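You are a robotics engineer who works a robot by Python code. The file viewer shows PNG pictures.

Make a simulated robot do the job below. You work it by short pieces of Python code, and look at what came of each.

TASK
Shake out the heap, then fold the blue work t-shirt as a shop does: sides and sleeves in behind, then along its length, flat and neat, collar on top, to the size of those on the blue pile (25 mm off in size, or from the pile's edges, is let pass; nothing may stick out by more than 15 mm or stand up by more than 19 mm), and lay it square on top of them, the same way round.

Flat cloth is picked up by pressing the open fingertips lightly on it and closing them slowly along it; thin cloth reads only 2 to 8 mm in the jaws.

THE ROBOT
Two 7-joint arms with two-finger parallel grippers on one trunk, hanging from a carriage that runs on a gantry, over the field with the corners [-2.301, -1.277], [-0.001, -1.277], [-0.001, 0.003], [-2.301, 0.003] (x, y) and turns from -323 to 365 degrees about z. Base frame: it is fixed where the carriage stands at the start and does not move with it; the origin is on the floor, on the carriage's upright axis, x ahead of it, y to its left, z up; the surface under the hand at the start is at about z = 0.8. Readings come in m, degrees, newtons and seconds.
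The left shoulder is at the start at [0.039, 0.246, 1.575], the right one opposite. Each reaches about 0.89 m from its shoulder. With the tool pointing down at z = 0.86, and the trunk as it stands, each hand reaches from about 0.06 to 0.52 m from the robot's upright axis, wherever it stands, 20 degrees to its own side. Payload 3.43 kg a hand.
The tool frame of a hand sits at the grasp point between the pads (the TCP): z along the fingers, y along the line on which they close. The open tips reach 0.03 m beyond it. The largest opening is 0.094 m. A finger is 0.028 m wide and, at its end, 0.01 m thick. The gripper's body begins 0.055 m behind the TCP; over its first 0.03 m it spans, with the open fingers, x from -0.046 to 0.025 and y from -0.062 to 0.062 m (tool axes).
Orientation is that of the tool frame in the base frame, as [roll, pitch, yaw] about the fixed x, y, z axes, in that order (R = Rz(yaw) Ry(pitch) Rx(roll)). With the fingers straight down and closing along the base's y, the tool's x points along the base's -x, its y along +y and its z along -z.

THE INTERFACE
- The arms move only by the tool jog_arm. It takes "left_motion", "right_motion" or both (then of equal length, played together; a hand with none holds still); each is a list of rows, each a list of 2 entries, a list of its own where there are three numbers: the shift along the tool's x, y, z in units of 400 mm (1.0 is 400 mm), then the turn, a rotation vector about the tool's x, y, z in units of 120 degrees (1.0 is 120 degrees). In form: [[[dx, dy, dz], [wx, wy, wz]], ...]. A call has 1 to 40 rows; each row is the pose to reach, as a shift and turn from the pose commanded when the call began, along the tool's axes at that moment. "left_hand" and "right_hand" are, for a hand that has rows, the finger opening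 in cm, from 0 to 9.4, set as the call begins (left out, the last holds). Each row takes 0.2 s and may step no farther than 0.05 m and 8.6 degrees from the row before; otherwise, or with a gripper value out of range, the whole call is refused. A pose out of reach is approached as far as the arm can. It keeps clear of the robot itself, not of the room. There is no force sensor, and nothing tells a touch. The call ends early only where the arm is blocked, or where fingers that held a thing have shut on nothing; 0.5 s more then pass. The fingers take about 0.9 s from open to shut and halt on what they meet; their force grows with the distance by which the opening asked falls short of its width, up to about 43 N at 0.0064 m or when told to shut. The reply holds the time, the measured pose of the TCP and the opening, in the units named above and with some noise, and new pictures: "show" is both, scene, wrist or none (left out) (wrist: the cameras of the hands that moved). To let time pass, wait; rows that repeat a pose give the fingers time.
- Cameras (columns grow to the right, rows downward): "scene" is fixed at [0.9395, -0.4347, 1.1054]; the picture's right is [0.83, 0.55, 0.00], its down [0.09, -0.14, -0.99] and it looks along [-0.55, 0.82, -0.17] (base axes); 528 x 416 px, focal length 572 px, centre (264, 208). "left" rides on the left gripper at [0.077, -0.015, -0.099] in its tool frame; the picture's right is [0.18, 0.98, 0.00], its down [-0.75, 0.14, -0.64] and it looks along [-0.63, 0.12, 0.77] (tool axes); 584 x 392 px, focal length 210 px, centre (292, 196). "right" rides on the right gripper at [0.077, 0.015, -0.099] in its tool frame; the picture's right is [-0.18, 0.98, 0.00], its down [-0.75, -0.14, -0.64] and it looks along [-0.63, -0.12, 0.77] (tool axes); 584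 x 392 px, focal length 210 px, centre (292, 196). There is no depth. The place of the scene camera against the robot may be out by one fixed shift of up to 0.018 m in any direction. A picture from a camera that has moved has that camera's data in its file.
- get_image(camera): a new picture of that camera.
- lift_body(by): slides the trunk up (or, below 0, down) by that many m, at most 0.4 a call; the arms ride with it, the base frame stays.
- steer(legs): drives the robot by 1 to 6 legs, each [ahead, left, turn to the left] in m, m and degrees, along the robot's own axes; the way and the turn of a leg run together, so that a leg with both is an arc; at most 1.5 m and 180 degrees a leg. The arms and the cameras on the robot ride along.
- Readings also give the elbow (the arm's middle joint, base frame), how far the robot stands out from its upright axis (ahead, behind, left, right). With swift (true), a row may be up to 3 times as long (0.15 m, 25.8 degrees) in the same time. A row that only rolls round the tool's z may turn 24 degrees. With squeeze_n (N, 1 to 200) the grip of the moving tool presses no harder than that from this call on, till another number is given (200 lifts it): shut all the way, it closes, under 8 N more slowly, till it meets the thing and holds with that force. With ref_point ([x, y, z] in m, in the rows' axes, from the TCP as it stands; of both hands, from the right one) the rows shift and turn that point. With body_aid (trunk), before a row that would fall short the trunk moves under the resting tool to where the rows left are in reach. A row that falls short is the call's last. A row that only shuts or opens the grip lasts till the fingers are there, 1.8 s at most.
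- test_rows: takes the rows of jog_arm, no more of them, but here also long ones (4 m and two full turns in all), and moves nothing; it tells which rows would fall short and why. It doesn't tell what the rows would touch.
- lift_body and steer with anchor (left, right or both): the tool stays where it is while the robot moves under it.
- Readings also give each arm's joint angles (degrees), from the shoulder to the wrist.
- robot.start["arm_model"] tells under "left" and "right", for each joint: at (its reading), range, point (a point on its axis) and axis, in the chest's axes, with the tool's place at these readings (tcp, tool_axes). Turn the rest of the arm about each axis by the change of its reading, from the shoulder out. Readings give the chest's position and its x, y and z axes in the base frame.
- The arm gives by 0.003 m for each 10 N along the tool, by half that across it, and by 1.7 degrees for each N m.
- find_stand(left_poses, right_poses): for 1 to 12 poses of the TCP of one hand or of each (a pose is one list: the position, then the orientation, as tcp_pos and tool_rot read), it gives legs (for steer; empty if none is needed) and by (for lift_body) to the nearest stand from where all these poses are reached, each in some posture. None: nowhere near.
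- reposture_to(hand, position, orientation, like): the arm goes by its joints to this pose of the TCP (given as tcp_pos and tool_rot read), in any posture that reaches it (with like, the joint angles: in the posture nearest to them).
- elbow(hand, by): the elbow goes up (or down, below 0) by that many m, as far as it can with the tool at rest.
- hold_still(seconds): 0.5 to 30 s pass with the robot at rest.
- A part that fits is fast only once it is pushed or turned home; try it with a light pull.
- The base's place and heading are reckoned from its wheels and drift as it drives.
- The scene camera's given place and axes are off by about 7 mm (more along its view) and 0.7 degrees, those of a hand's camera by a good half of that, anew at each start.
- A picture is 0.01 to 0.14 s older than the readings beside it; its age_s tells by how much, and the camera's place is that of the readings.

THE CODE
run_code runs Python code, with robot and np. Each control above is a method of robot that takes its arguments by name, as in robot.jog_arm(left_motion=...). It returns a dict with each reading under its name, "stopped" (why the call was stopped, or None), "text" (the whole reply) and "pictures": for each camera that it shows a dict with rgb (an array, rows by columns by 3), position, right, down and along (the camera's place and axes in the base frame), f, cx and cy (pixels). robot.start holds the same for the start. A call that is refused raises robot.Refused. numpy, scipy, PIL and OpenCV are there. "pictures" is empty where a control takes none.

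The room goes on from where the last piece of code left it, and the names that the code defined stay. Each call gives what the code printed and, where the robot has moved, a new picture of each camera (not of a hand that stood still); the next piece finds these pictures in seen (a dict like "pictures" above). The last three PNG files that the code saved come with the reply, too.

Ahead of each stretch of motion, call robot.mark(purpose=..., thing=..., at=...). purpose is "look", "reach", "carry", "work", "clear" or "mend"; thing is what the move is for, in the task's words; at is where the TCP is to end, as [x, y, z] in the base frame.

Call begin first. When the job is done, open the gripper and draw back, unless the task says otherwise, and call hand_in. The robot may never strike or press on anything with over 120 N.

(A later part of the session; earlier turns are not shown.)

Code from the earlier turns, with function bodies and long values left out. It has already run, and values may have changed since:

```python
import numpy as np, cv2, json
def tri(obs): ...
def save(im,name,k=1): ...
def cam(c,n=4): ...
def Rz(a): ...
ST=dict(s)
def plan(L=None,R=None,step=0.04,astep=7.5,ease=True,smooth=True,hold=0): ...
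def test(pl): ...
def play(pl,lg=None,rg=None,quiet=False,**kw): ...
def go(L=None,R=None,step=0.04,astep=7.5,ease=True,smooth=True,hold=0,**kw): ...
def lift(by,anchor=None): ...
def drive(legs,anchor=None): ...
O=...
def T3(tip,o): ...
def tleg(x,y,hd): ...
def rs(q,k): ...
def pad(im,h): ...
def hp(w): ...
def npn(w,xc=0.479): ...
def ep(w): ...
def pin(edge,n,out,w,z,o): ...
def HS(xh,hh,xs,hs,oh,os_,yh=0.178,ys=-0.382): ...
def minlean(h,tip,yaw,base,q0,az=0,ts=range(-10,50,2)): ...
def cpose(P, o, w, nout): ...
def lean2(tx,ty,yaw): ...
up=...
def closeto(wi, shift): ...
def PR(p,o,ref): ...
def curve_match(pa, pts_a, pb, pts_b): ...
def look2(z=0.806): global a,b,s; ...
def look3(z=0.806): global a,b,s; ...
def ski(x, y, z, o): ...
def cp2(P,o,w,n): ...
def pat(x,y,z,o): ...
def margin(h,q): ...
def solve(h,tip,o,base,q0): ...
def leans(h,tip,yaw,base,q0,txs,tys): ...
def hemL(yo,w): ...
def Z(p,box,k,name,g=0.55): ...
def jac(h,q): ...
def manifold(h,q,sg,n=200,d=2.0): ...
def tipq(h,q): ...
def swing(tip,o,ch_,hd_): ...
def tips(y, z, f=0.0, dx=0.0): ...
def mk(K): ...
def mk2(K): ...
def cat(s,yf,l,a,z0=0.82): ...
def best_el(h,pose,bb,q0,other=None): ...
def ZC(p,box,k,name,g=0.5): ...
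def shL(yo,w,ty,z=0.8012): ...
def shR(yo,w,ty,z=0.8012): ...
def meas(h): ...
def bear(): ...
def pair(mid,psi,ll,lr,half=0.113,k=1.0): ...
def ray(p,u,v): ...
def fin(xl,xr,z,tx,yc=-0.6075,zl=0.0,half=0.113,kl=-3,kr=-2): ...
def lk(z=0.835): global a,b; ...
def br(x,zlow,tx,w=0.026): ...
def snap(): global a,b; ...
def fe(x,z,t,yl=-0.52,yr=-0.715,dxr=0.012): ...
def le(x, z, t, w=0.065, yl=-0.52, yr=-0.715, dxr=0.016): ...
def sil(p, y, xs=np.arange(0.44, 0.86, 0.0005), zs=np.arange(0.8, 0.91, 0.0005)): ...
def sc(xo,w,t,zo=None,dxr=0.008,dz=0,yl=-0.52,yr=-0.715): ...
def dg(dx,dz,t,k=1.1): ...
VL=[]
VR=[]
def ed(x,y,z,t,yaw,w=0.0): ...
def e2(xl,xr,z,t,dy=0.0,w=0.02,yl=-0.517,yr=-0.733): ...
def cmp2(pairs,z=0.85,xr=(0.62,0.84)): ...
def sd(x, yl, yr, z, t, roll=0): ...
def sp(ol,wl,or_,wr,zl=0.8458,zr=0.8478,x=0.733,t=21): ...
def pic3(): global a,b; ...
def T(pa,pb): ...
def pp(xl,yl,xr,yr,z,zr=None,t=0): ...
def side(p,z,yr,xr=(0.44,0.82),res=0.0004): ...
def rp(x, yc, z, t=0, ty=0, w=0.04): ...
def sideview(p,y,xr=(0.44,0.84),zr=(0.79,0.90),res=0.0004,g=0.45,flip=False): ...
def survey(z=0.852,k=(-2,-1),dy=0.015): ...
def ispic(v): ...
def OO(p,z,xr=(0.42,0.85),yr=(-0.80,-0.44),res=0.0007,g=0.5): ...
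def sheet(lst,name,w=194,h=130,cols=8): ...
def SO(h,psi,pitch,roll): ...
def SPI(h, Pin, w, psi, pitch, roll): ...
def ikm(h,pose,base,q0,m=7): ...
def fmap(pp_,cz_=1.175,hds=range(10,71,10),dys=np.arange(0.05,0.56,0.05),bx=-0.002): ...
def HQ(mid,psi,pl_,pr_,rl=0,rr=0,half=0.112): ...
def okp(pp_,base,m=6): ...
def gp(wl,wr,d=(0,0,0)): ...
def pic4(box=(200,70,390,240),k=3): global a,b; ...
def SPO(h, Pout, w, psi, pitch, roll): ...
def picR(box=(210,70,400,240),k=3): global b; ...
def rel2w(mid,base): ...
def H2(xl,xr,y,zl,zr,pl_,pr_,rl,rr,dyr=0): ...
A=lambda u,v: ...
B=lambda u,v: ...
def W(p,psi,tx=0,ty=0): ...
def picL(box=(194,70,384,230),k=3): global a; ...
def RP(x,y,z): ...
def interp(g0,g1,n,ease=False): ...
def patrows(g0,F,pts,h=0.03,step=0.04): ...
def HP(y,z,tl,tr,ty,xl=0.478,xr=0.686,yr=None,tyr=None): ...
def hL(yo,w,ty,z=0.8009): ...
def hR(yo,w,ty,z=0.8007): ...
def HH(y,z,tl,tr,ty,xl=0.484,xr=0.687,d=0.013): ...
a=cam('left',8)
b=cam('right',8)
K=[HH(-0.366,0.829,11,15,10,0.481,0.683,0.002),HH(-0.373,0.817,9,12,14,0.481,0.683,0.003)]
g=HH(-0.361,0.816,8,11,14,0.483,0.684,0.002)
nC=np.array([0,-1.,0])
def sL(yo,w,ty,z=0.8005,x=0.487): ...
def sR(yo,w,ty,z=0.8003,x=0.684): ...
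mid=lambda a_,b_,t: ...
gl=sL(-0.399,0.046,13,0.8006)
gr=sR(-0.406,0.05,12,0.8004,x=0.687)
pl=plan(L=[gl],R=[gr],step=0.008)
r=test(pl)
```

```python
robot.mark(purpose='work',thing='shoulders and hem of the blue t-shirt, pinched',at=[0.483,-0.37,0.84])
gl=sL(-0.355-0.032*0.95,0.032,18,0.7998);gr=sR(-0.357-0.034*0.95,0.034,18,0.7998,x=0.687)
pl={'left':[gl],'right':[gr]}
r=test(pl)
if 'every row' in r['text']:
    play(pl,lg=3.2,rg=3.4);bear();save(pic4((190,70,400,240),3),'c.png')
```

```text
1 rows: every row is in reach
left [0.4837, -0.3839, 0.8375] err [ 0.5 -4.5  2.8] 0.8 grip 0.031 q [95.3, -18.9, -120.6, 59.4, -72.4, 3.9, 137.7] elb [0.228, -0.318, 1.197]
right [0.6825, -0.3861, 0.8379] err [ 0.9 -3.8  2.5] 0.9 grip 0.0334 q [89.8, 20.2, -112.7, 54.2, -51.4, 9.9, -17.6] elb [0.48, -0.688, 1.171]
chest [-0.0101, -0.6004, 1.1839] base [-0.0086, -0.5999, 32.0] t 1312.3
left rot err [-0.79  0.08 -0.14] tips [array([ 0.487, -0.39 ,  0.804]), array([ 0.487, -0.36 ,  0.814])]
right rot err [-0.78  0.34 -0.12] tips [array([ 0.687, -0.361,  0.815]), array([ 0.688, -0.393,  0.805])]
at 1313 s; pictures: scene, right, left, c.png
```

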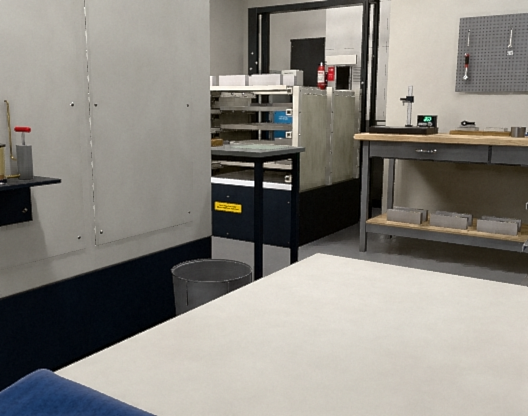

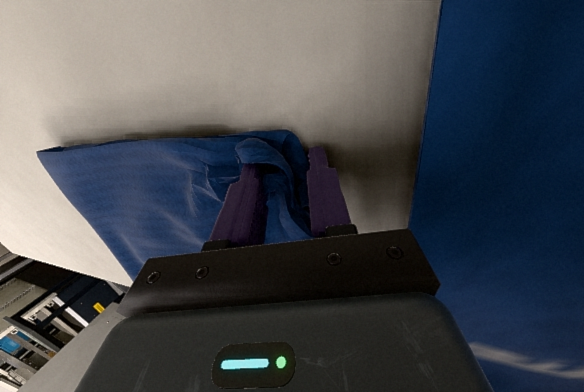

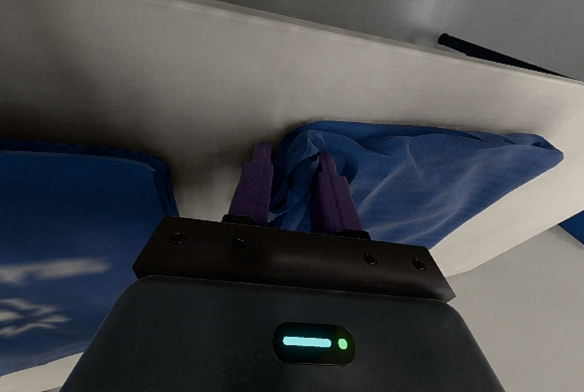

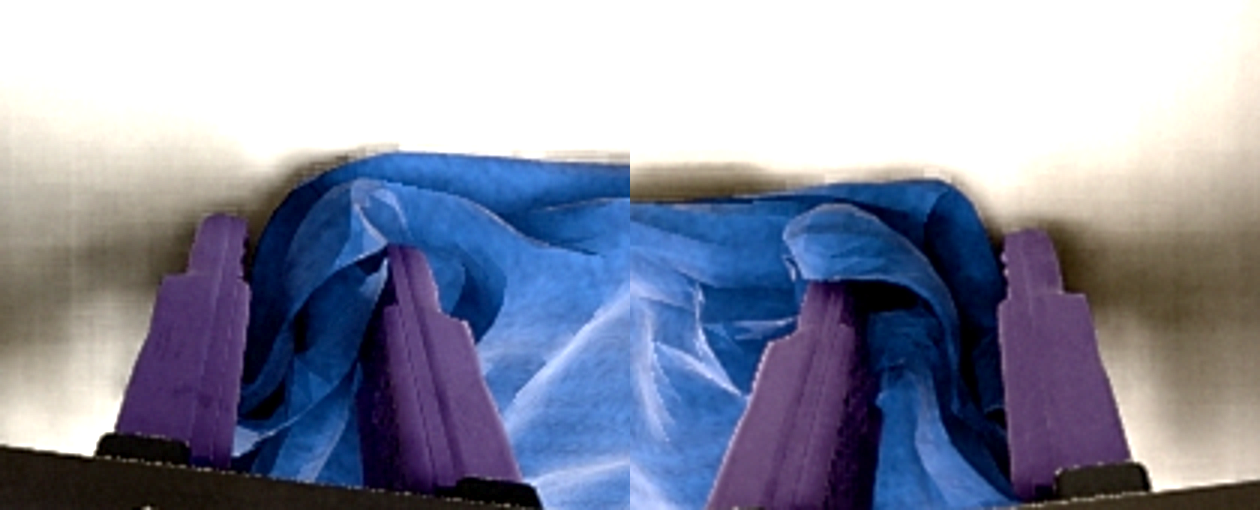

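```python
gl=sL(-0.356-0.019,0.020,17,0.8014);gr=sR(-0.358-0.019,0.020,17,0.8012,x=0.687)
pl={'left':[gl,gl],'right':[gr,gr]}
play(pl,lg=2.0,rg=2.0);bear();save(pic4((200,80,380,230),4),'c.png')
```

```text
left [0.4838, -0.374, 0.8359] err [0.5 0.1 1.5] 0.2 grip 0.0196 q [95.6, -18.4, -122.4, 59.9, -70.6, 4.9, 137.9] elb [0.228, -0.315, 1.2009]
right [0.6816, -0.3757, 0.836] err [-0.2  0.4  1.3] 0.1 grip 0.0196 q [89.2, 18.1, -113.2, 51.6, -51.3, 10.2, -17.8] elb [0.476, -0.676, 1.17]
chest [-0.0104, -0.5989, 1.1866] base [-0.0087, -0.5998, 32.0] t 1313.6
left rot err [ 0.1   0.1  -0.09] tips [array([ 0.487, -0.375,  0.805]), array([ 0.487, -0.356,  0.81 ])]
right rot err [-0.1  -0.03  0.02] tips [array([ 0.686, -0.358,  0.81 ]), array([ 0.687, -0.377,  0.805])]
at 1314 s; pictures: scene, right, left, c.png
```

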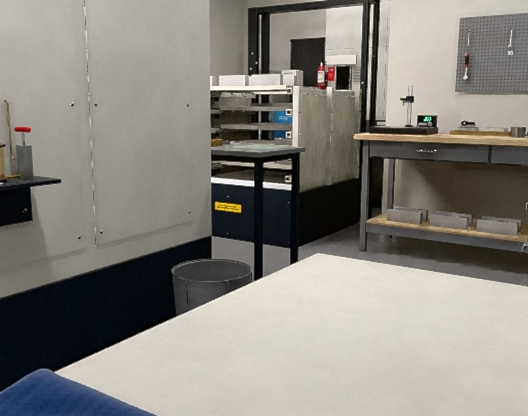

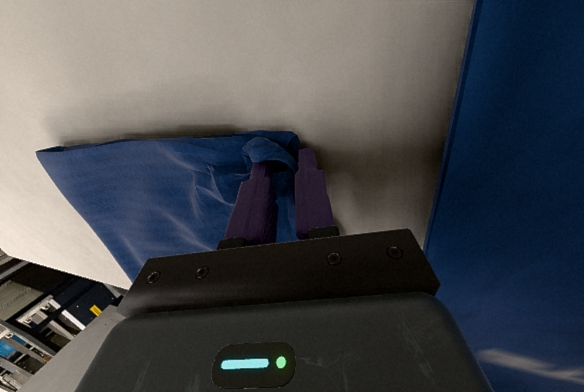

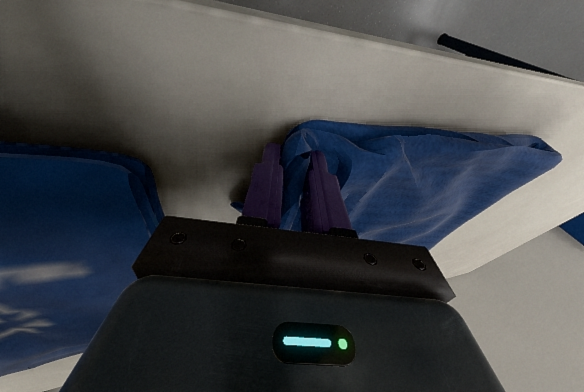

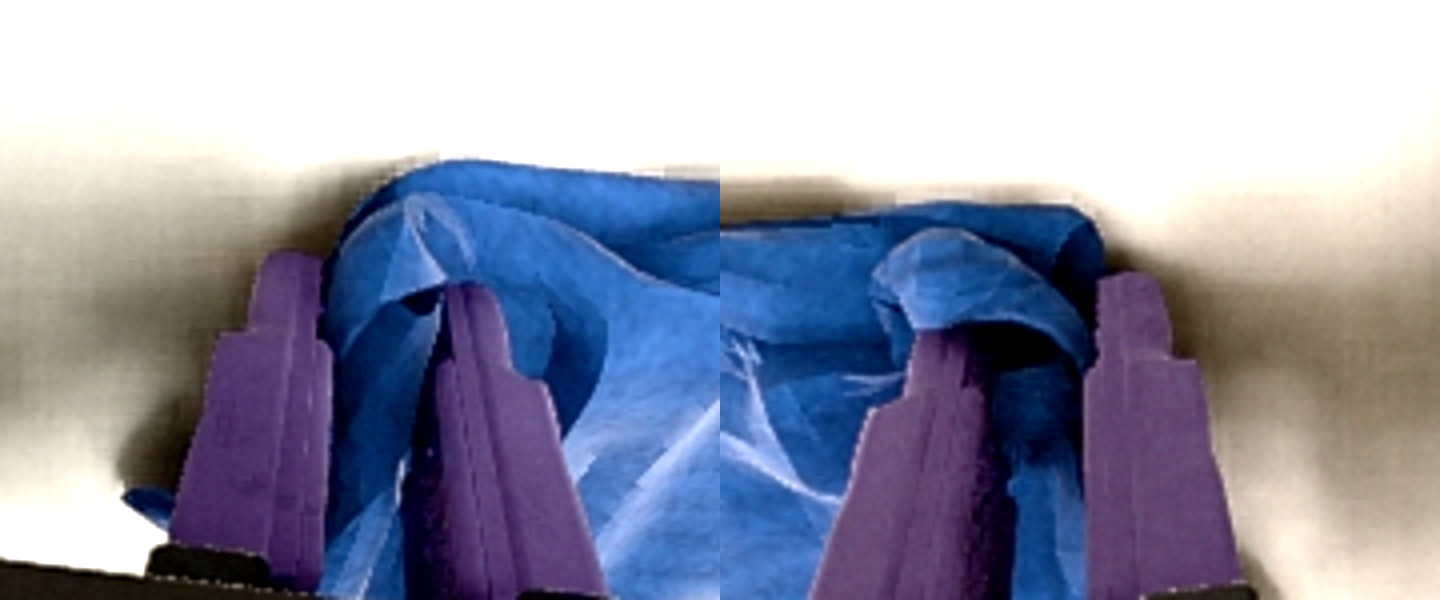

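```python
gl=sL(-0.360-0.008,0.008,17,0.8028);gr=sR(-0.362-0.008,0.008,17,0.8026,x=0.687)
pl={'left':[gl],'right':[gr]}
play(pl,lg=0,rg=0,squeeze_n=35);bear();save(pic4((200,80,380,230),4),'c.png')
```

```text
left [0.4854, -0.3725, 0.8367] err [2.  0.4 2.6] 0.5 grip 0.007 q [95.7, -18.6, -122.6, 59.8, -70.7, 4.7, 137.9] elb [0.228, -0.315, 1.2009]
right [0.6832, -0.3737, 0.8377] err [1.3 1.1 3.3] 0.4 grip 0.0064 q [89.2, 18.0, -113.1, 51.3, -51.1, 10.5, -18.1] elb [0.475, -0.676, 1.17]
chest [-0.0098, -0.5985, 1.1868] base [-0.0087, -0.5999, 32.0] t 1314.9
left rot err [ 0.49 -0.11 -0.14] tips [array([ 0.489, -0.367,  0.807]), array([ 0.489, -0.36 ,  0.809])]
right rot err [0.3  0.06 0.18] tips [array([ 0.688, -0.362,  0.81 ]), array([ 0.688, -0.368,  0.808])]
at 1315 s; pictures: scene, right, left, c.png
```

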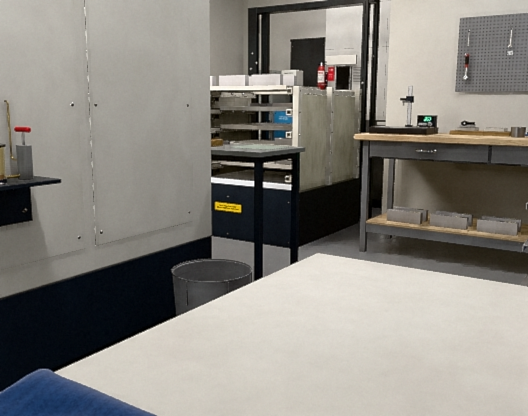

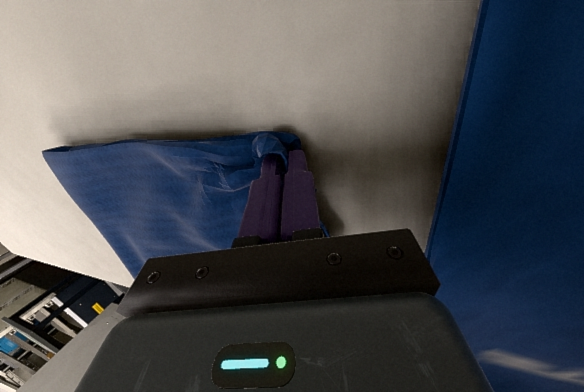

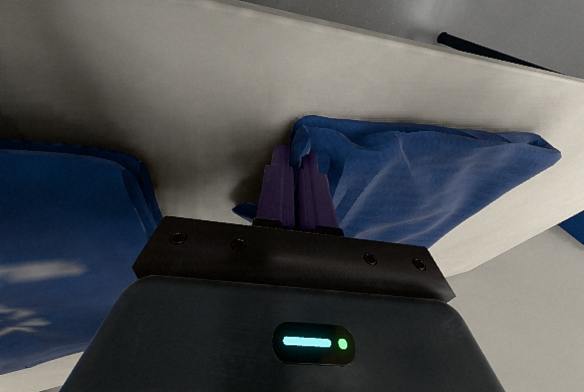

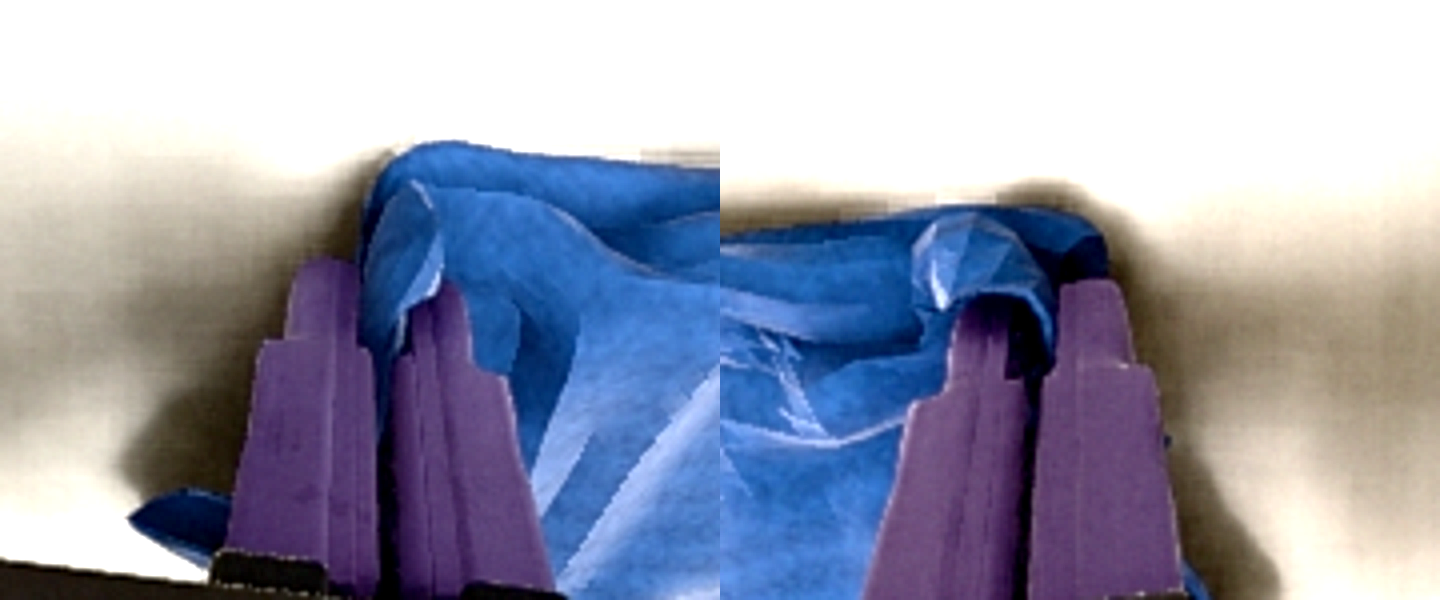

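```python
robot.mark(purpose='carry',thing='folded blue t-shirt',at=[0.483,-0.36,0.92])
K=[HH(-0.362,0.825,7,10,14,0.487,0.687,0.002),HH(-0.352,0.885,8,11,8,0.486,0.688,0.002)]
pl=plan(L=[k[0] for k in K],R=[k[1] for k in K],step=0.015)
r=test(pl)
if 'every row' in r['text']:
    play(pl);snap();save(pic4((170,50,410,250),3),'c.png')
    O(b,'a.png',xr=(0.40,0.78),yr=(-0.50,0.02),res=0.0006,z=0.81)
    O(a,'b.png',xr=(0.40,0.78),yr=(-0.50,0.02),res=0.0006,z=0.81)
```

```text
7 rows: every row is in reach
left [0.4815, -0.3571, 0.9142] err [-0.4 -1.  -0.2] 0.3 grip 0.0066 q [102.8, -6.9, -112.7, 70.0, -71.7, 8.9, 135.5] elb [0.206, -0.254, 1.249]
right [0.6822, -0.3581, 0.9143] err [-0.1 -0.   0.1] 0.2 grip 0.0055 q [96.4, 6.5, -117.6, 38.6, -65.4, 17.9, -20.2] elb [0.447, -0.615, 1.21]
chest [-0.0108, -0.5991, 1.1867] base [-0.0087, -0.5999, 32.0] t 1317.0
at 1321 s; pictures: scene, right, left, c.png, a.png, b.png
```

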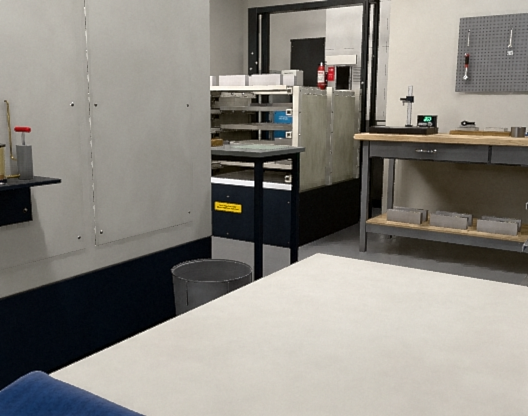

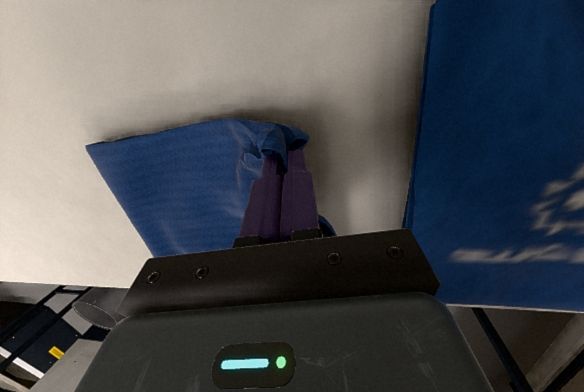

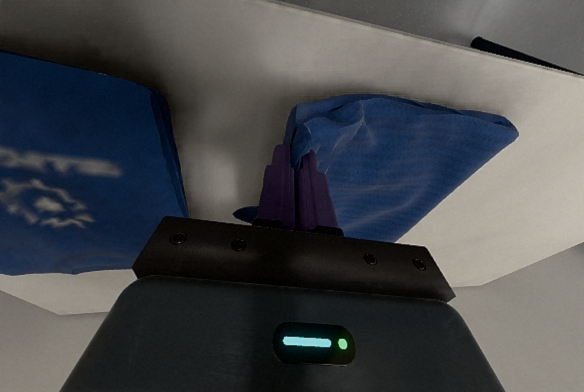

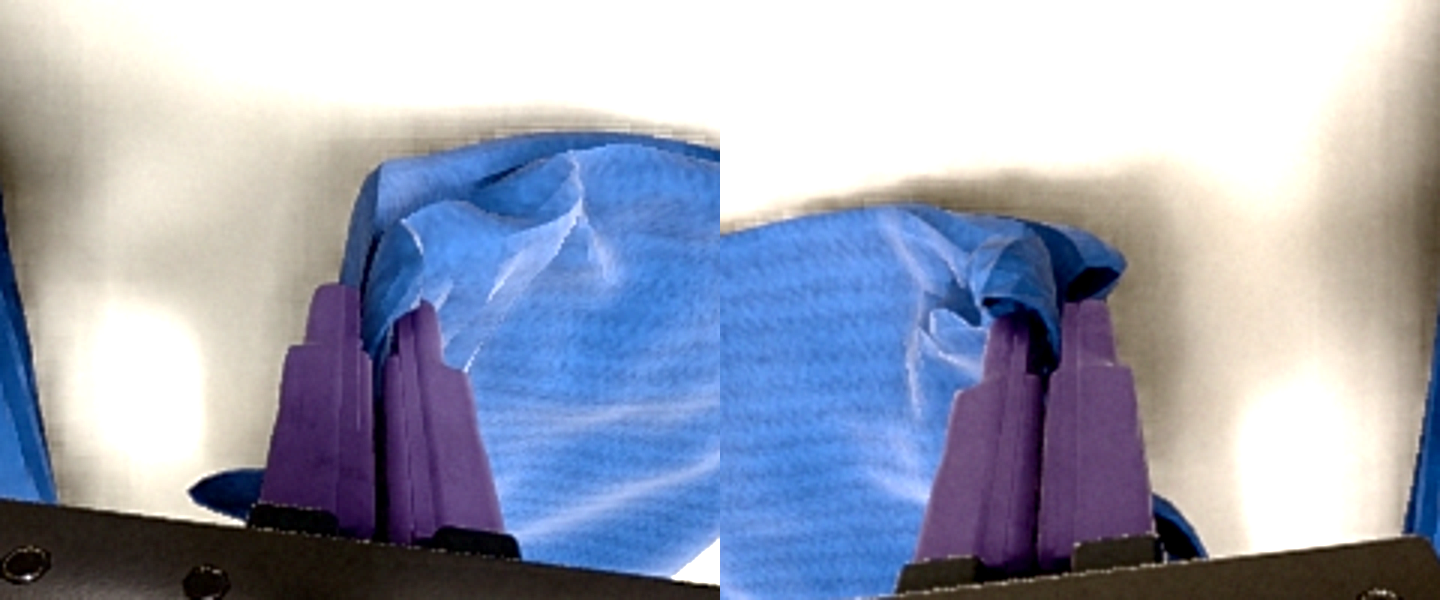

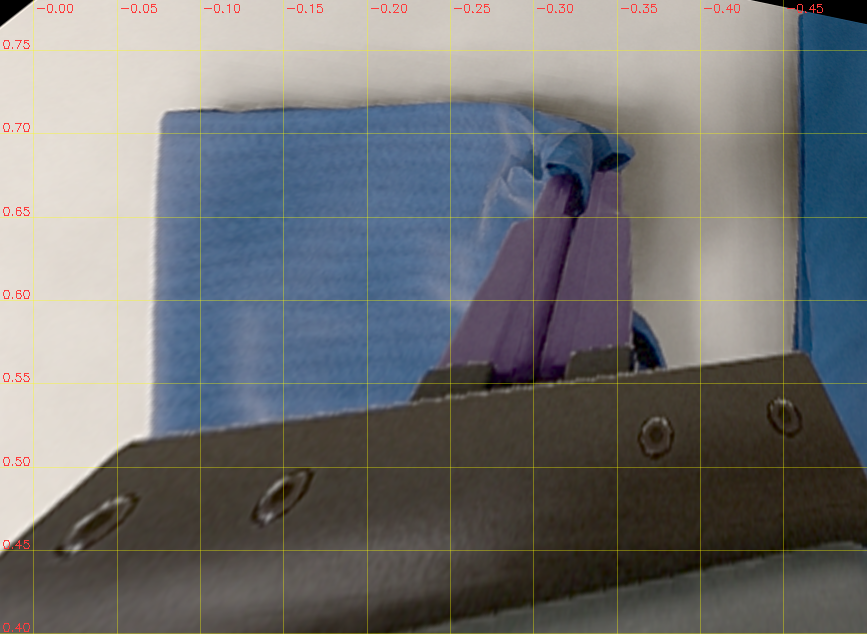

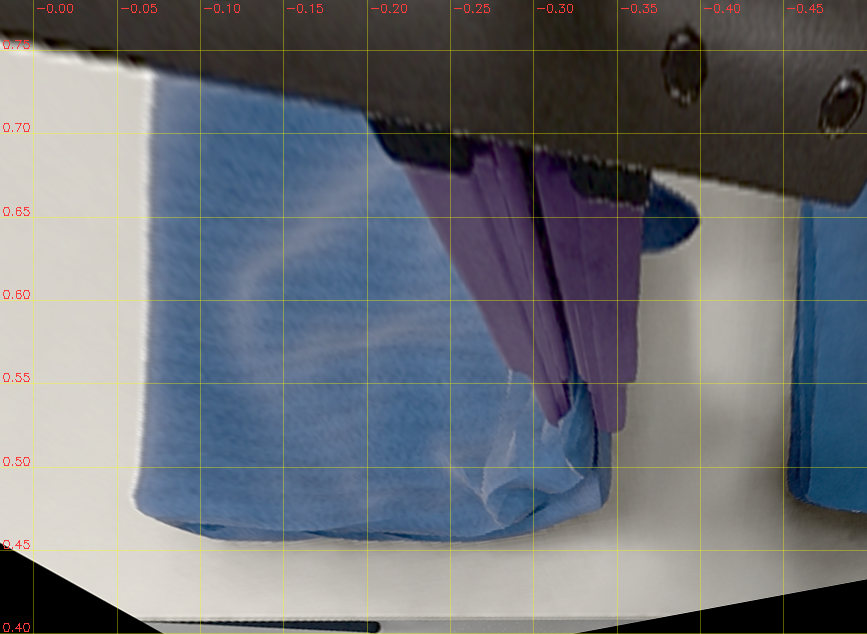

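```python
robot.mark(purpose='carry',thing='folded blue t-shirt',at=[0.482,-0.357,1.21])
r=lift(0.30);snap();s=cam('scene',3)
ZC(a,(170,50,410,250),4,'a.png');ZC(b,(174,50,414,250),4,'b.png')
```

```text
left [0.4815, -0.3565, 1.2131] err [0. 0. 0.] 0.0 grip 0.0066 q [104.0, -7.1, -113.9, 70.5, -70.6, 10.3, 136.2] elb [0.205, -0.255, 1.551]
right [0.6817, -0.3585, 1.2135] err [0. 0. 0.] 0.0 grip 0.0055 q [97.4, 6.7, -119.2, 40.0, -64.6, 19.1, -18.7] elb [0.447, -0.617, 1.511]
chest [-0.0109, -0.5991, 1.4825] base [-0.0087, -0.5999, 32.0] t 1325.1
at 1326 s; pictures: scene, right, left, a.png, b.png
```

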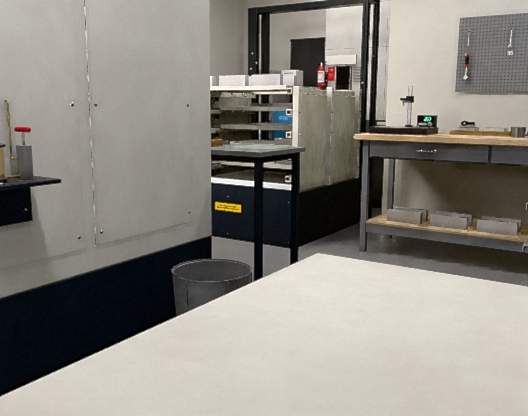

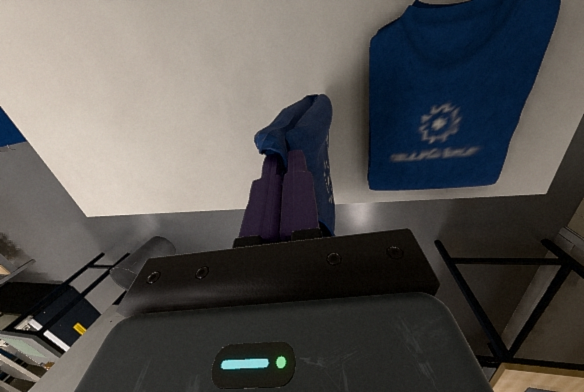

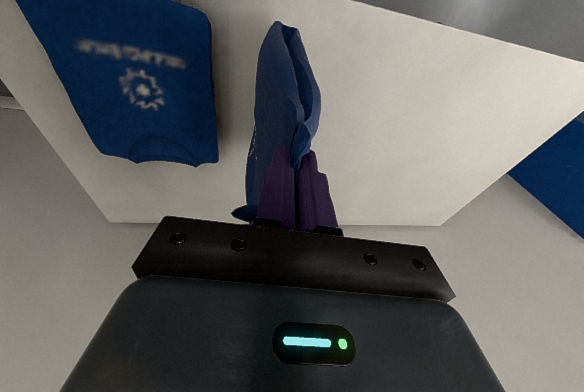

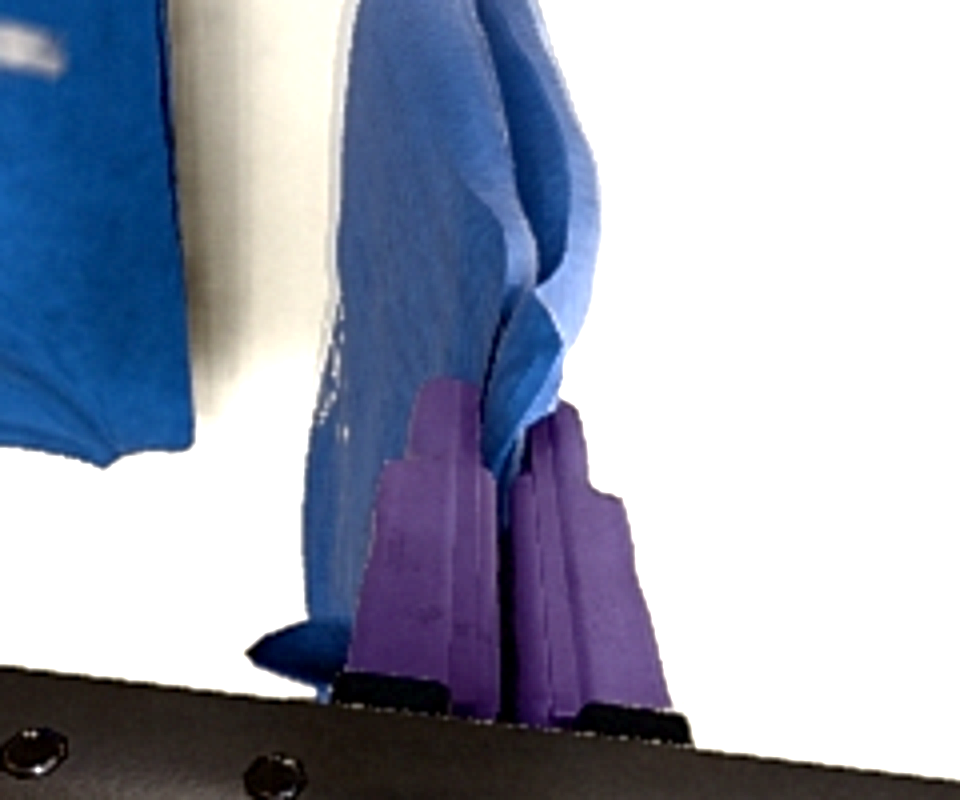

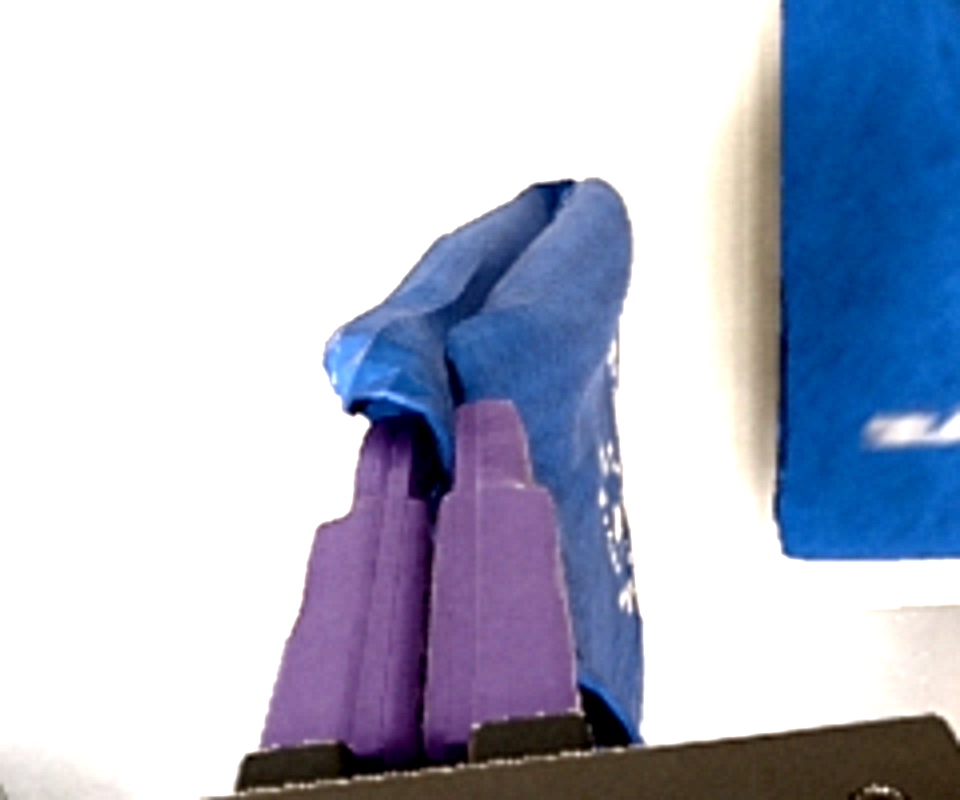

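```python
a=cam('left',8);b=cam('right',8)
O(b,'a.png',xr=(0.40,0.86),yr=(-0.80,-0.40),res=0.0005,z=0.8355)
O(a,'b.png',xr=(0.40,0.86),yr=(-0.80,-0.40),res=0.0005,z=0.8355)
print(tri([(a,279,20),(b,318,94)]))
print(a['position'],b['position'])
```

```text
(array([ 0.621, -0.253, -0.278]), [array([-3.8, -0.3]), array([-3.2,  1. ])])
[ 0.391 -0.384  1.3  ] [ 0.742 -0.389  1.322]
at 1326 s; pictures: a.png, b.png
```

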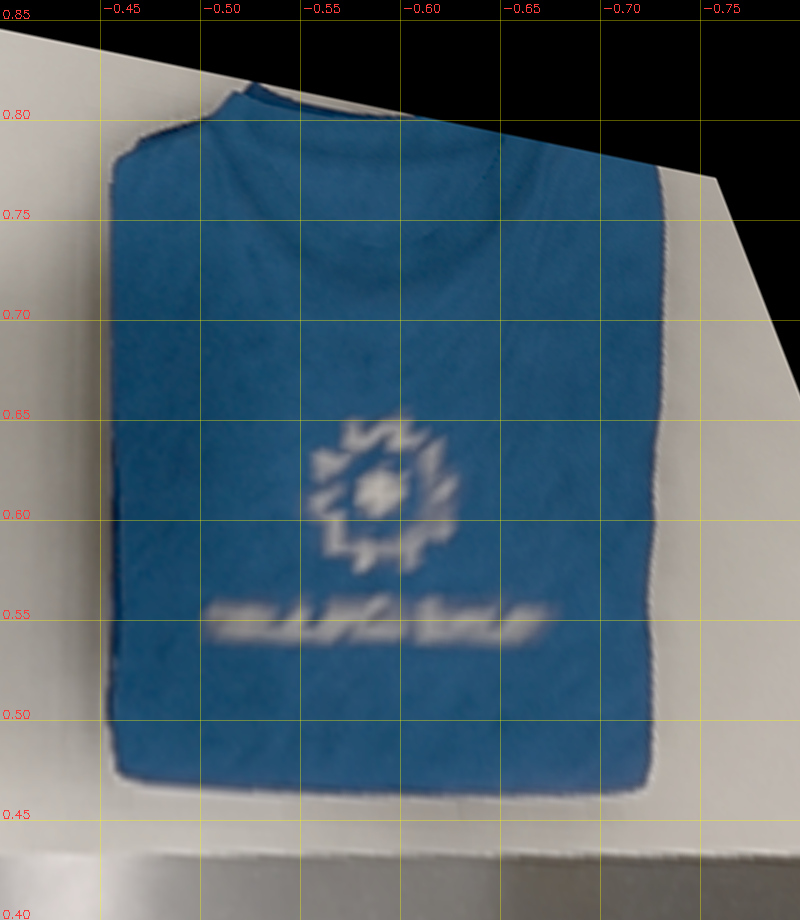

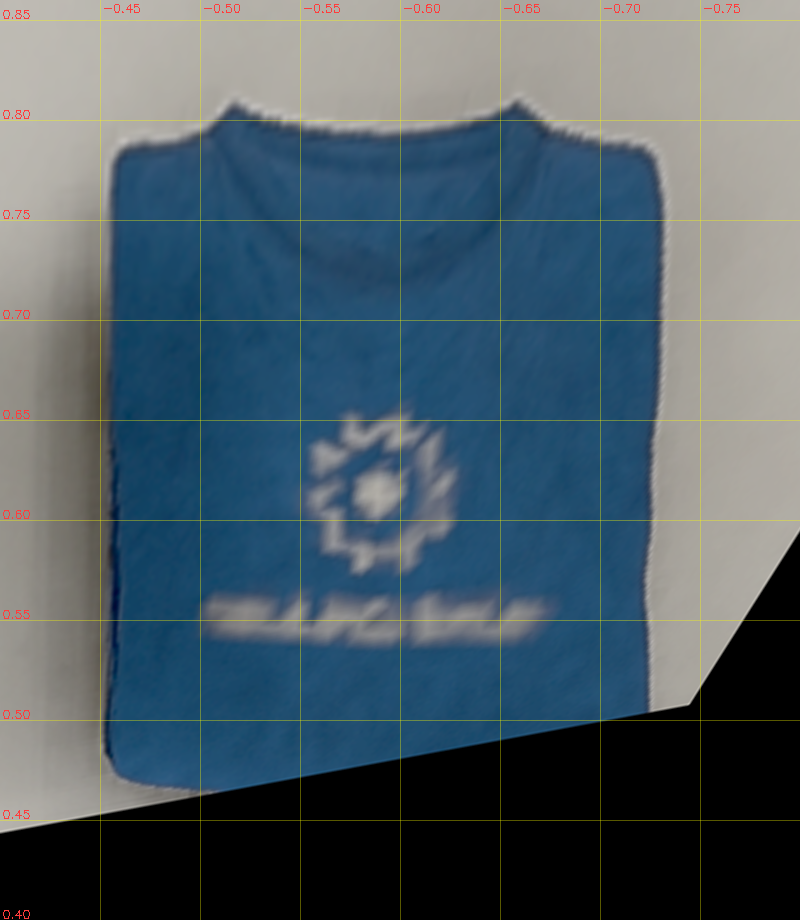

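```python
def PQ(mid,phi,ty,tl=6,tr=6,half=0.101):
    u=Rz(phi)@np.array([1.,0,0]);mid=np.array(mid,float)
    return T3(mid-u*half,Rz(phi)@lean2(tl,ty,0)),T3(mid+u*half,Rz(phi)@lean2(tr,ty,180))
QL0=np.array(ST['left_joint angles']);QR0=np.array(ST['right_joint angles'])
bb=np.array(ST['robot x, y, heading'])
m1=np.r_[bb[:2],0]+Rz(32)@np.array([0.47,0.007,1.183]);print(m1)
g1=PQ(m1,-58,8)
m0=np.array([0.587,-0.353,1.183])
K=[PQ(m0+(m1-m0)*t,-58*t,8,8-2*t,11-5*t) for t in (0.25,0.5,0.75,1)]
pl=plan(L=[k[0] for k in K],R=[k[1] for k in K],step=0.02,astep=4)
r=test(pl)
print([okp(k,(bb[0],bb[1],32,1.4825)) for k in K])
QL0=ikm('left',g1[0],(bb[0],bb[1],32,1.4825),QL0)[0];QR0=ikm('right',g1[1],(bb[0],bb[1],32,1.4825),QR0)[0];print(QL0.round(),QR0.round())
for cz in (1.2,1.25,1.3,1.35):
    print(cz,[okp(PQ((x,-0.593,z),-90,t),(-0.009,-0.6,0,cz)) for x,z,t in ((0.46,1.183,8),(0.45,1.13,8),(0.52,1.06,10),(0.62,0.96,14),(0.72,0.87,18),(0.745,0.85,20),(0.76,0.85,24))])
```

```text
[ 0.386 -0.345  1.183]
16 rows: every row is in reach
['8', '8', '9', '9']
[ 114.   28. -122.  113.  -56.    5.   83.] [ 105.   19. -110.  106.  -77.    1.   85.]
1.2 ['7', '9', '9', '9', '7', 'r', 'r']
1.25 ['9', '9', '9', '9', 'r', 'lr', 'lr']
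1.3 ['9', '9', '9', '9', 'r', 'lr', 'lr']
1.35 ['9', '9', '9', '9', 'lr', 'lr', 'lr']
at 1326 s; pictures: scene
```

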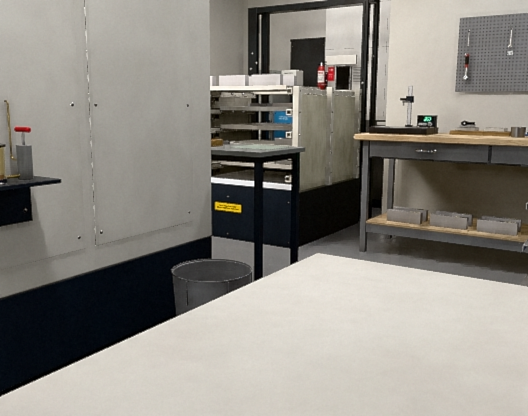

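```python
for cz in (1.12,1.15,1.18,1.2):
  for tl,tr in ((6,6),(3,0)):
    print(cz,tl,tr,[okp(PQ((x,-0.593,z),-90,t,tl,tr),(-0.003,-0.6,0,cz)) for x,z,t in ((0.46,1.183,8),(0.45,1.13,8),(0.52,1.06,10),(0.72,0.87,18),(0.735,0.85,20),(0.745,0.85,24),(0.76,0.85,28))])
```

```text
1.12 6 6 ['5', '7', '7', '7', '7', '8', '8']
1.12 3 0 ['6', '9', '9', '8', '8', '9', '10']
1.15 6 6 ['6', '8', '8', '7', '7', '8', '8']
1.15 3 0 ['8', '9', '10', '9', '9', '9', '10']
1.18 6 6 ['7', '9', '8', '7', '7', '8', '9']
1.18 3 0 ['9', '10', '10', '9', '9', '10', '10']
1.2 6 6 ['8', '9', '9', '7', '7', '8', '9']
1.2 3 0 ['9', '10', '10', '9', '9', '10', '10']
at 1326 s; pictures: none, as the robot has not moved
```

```python
robot.mark(purpose='carry',thing='folded blue t-shirt, to the blue pile',at=[0.455,-0.493,1.21])
K=[PQ(m0+(m1-m0)*t,-58*t,8,8-3*t,11-7*t) for t in (0.25,0.5,0.75,1)]
pl=plan(L=[k[0] for k in K],R=[k[1] for k in K],step=0.02,astep=4)
r=test(pl)
if 'every row' in r['text']:
    play(pl,quiet=True)
    r=drive([[0,0,-32]])
    snap()
    Z(a,(0,0,584,300),2,'a.png');Z(b,(0,0,584,300),2,'b.png');bear()
```

```text
16 rows: every row is in reach
left [0.4567, -0.4926, 1.2127] err [0. 0. 0.] 0.0 grip 0.0064 q [113.7, 26.6, -121.8, 112.4, -57.0, 4.3, 83.6] elb [0.325, -0.225, 1.595]
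right [0.4561, -0.6953, 1.2121] err [0. 0. 0.] 0.0 grip 0.0053 q [109.2, 19.5, -115.4, 107.6, -70.3, 3.2, 85.8] elb [0.344, -0.932, 1.579]
chest [-0.0108, -0.5994, 1.4835] base [-0.0077, -0.5984, -0.0] t 1331.1
left rot err [0. 0. 0.] tips [array([ 0.458, -0.495,  1.183]), array([ 0.464, -0.495,  1.184])]
right rot err [0. 0. 0.] tips [array([ 0.463, -0.697,  1.183]), array([ 0.458, -0.697,  1.182])]
at 1333 s; pictures: scene, right, left, a.png, b.png
```

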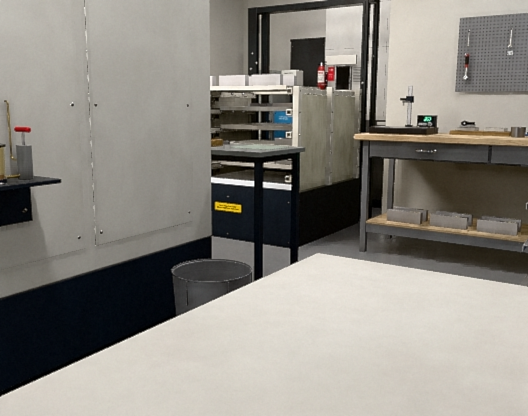

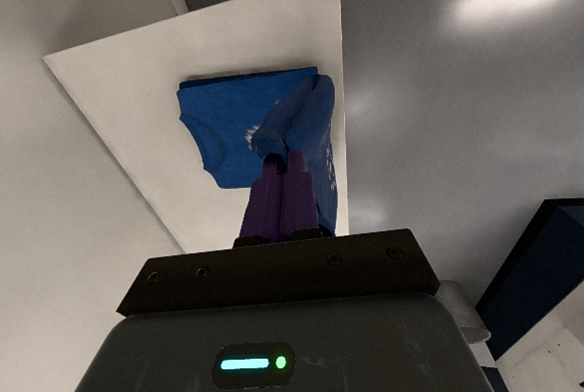

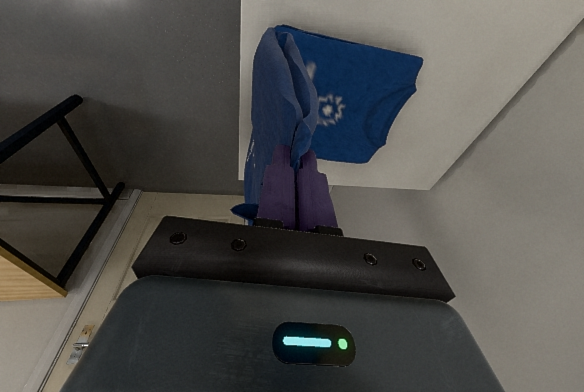

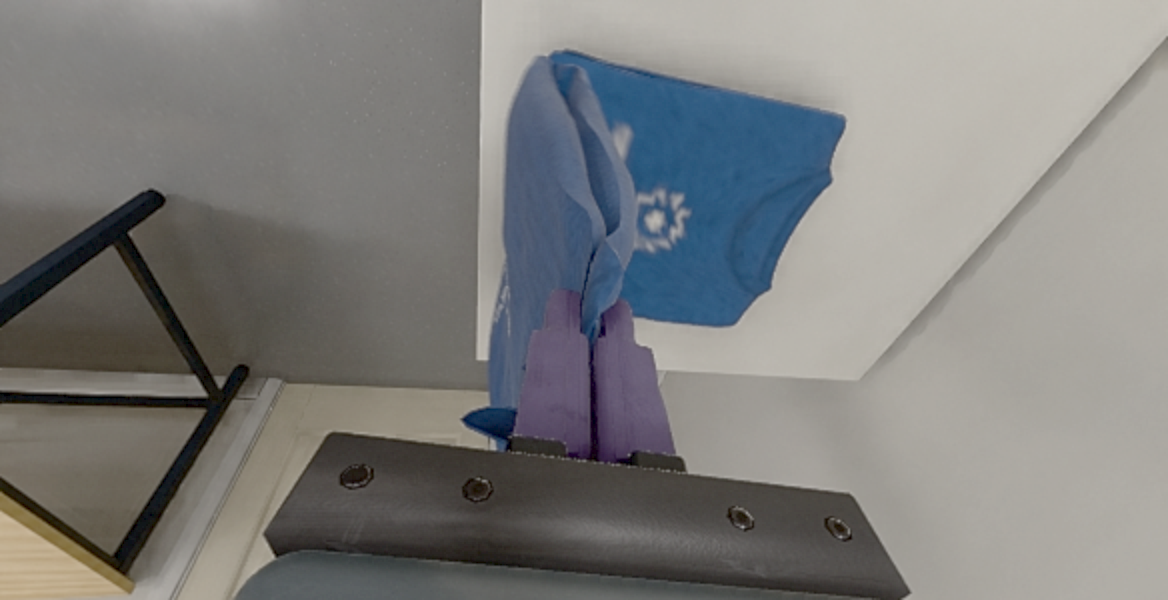

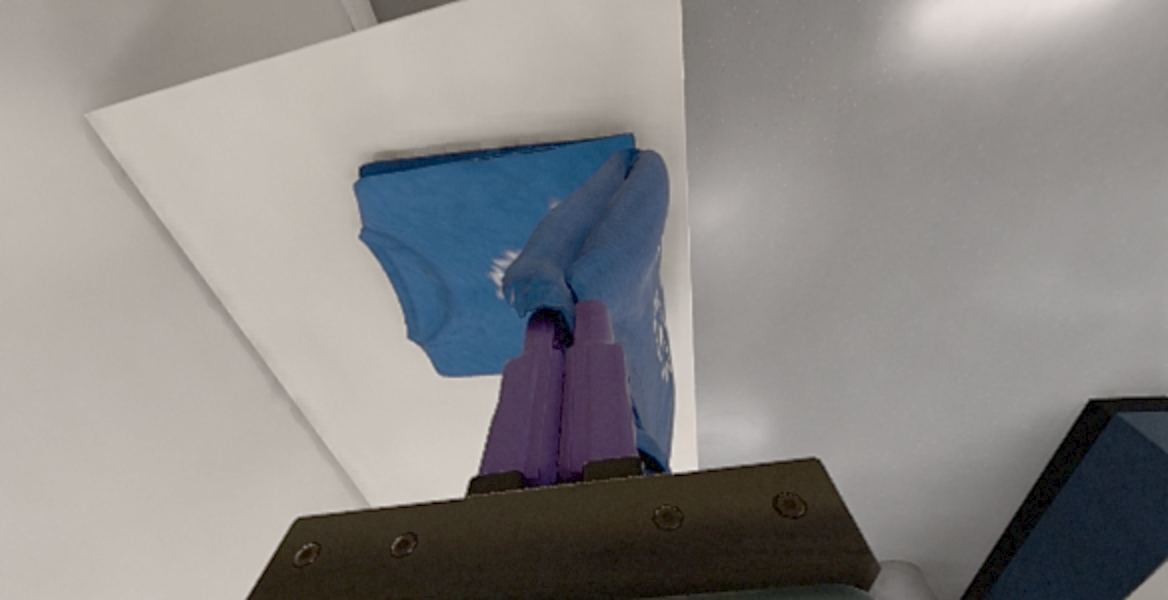

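```python
r=lift(-0.30,anchor='both');print(r.get('stopped'))
a=cam('left',8);b=cam('right',8);VL.append(a);VR.append(b)
O(b,'a.png',xr=(0.38,0.86),yr=(-0.80,-0.40),res=0.0005,z=0.8355)
O(a,'b.png',xr=(0.38,0.86),yr=(-0.80,-0.40),res=0.0005,z=0.8355)
print(a['position'],b['position']);bear()
```

```text
left [0.4566, -0.4927, 1.2134] err [0. 0. 0.] 0.0 grip 0.0064 q [143.2, 24.5, -110.9, 98.4, -78.1, 41.4, 72.7] elb [0.231, -0.239, 1.433]
right [0.4561, -0.6949, 1.2124] err [0. 0. 0.] 0.0 grip 0.0053 q [144.5, 15.4, -113.3, 93.9, -83.7, 42.2, 69.6] elb [0.233, -0.908, 1.448]
chest [-0.011, -0.5991, 1.1833] base [-0.0077, -0.5984, -0.0] t 1341.8
None
[ 0.429 -0.405  1.303] [ 0.425 -0.767  1.312]
left rot err [0. 0. 0.] tips [array([ 0.458, -0.495,  1.183]), array([ 0.464, -0.495,  1.184])]
right rot err [0. 0. 0.] tips [array([ 0.463, -0.697,  1.183]), array([ 0.458, -0.697,  1.182])]
at 1342 s; pictures: scene, a.png, b.png
```

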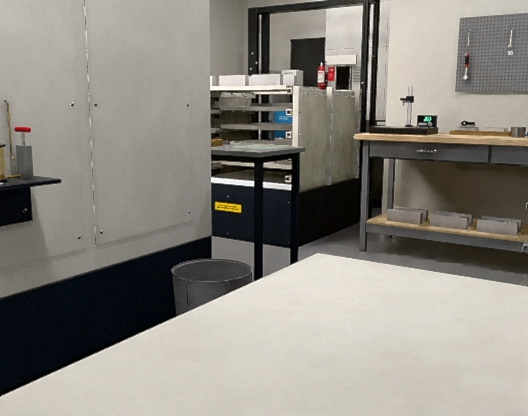

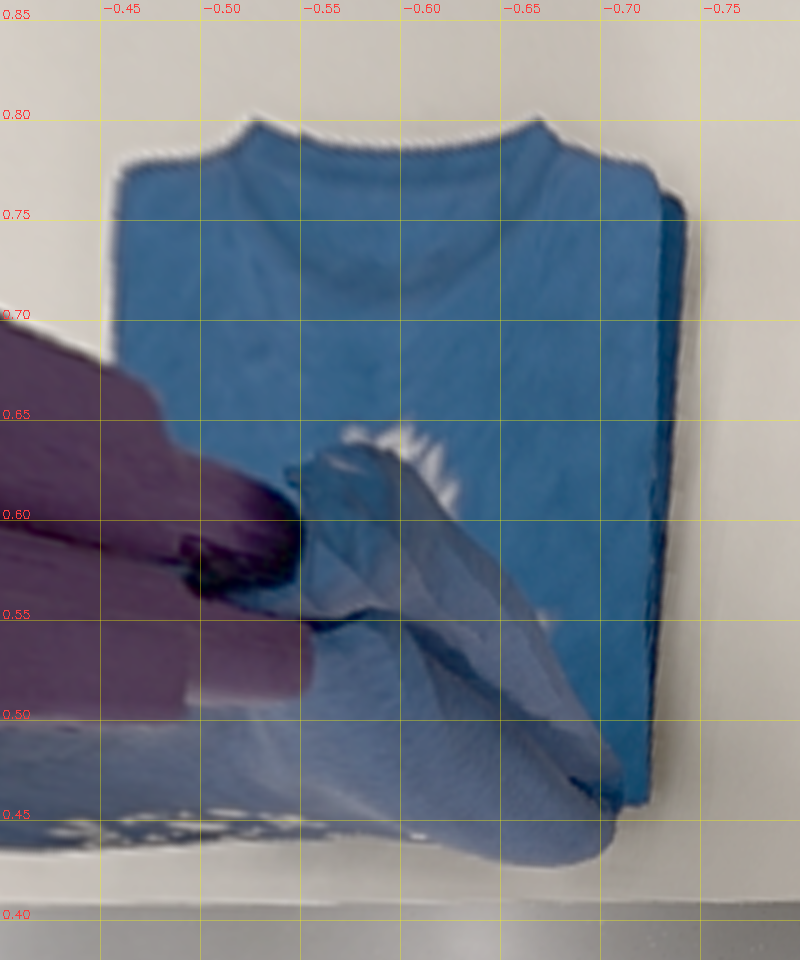

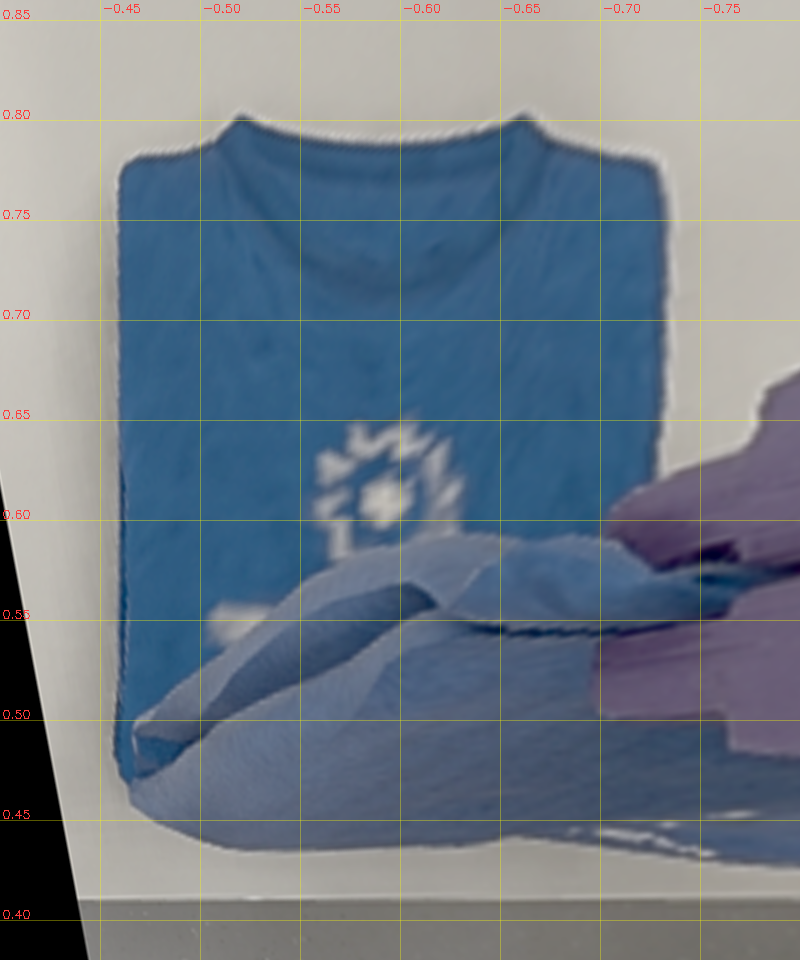

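```python
robot.mark(purpose='carry',thing='folded blue t-shirt, laid on the blue pile',at=[0.51,-0.50,1.11])
def LQ(x,z,ty,y=-0.602,phi=-90,tl=4,tr=3): return PQ((x,y,z),phi,ty,tl,tr)
K=[LQ(0.464,1.15,8),LQ(0.469,1.125,8),LQ(0.492,1.102,9),LQ(0.512,1.078,10,-0.601)]
pl=plan(L=[k[0] for k in K],R=[k[1] for k in K],step=0.012)
r=test(pl)
if 'every row' in r['text']:
    play(pl);snap()
    O(b,'a.png',xr=(0.38,0.70),yr=(-0.80,-0.55),res=0.0004,z=0.842)
    O(a,'b.png',xr=(0.38,0.70),yr=(-0.65,-0.40),res=0.0004,z=0.842)
    save(pic4((170,0,410,200),3),'c.png')
```

```text
12 rows: every row is in reach
left [0.5068, -0.498, 1.1062] err [-0.  -0.1 -1.3] 0.1 grip 0.0064 q [134.2, 21.8, -119.2, 99.4, -65.5, 29.7, 77.0] elb [0.2729, -0.253, 1.399]
right [0.5067, -0.7003, 1.1066] err [-0.1  0.2 -0.9] 0.4 grip 0.0053 q [136.2, 15.3, -122.2, 96.7, -68.2, 31.6, 76.2] elb [0.272, -0.91, 1.413]
chest [-0.0109, -0.599, 1.1837] base [-0.0077, -0.5984, -0.0] t 1345.3
at 1346 s; pictures: scene, right, left, a.png, b.png, c.png
```

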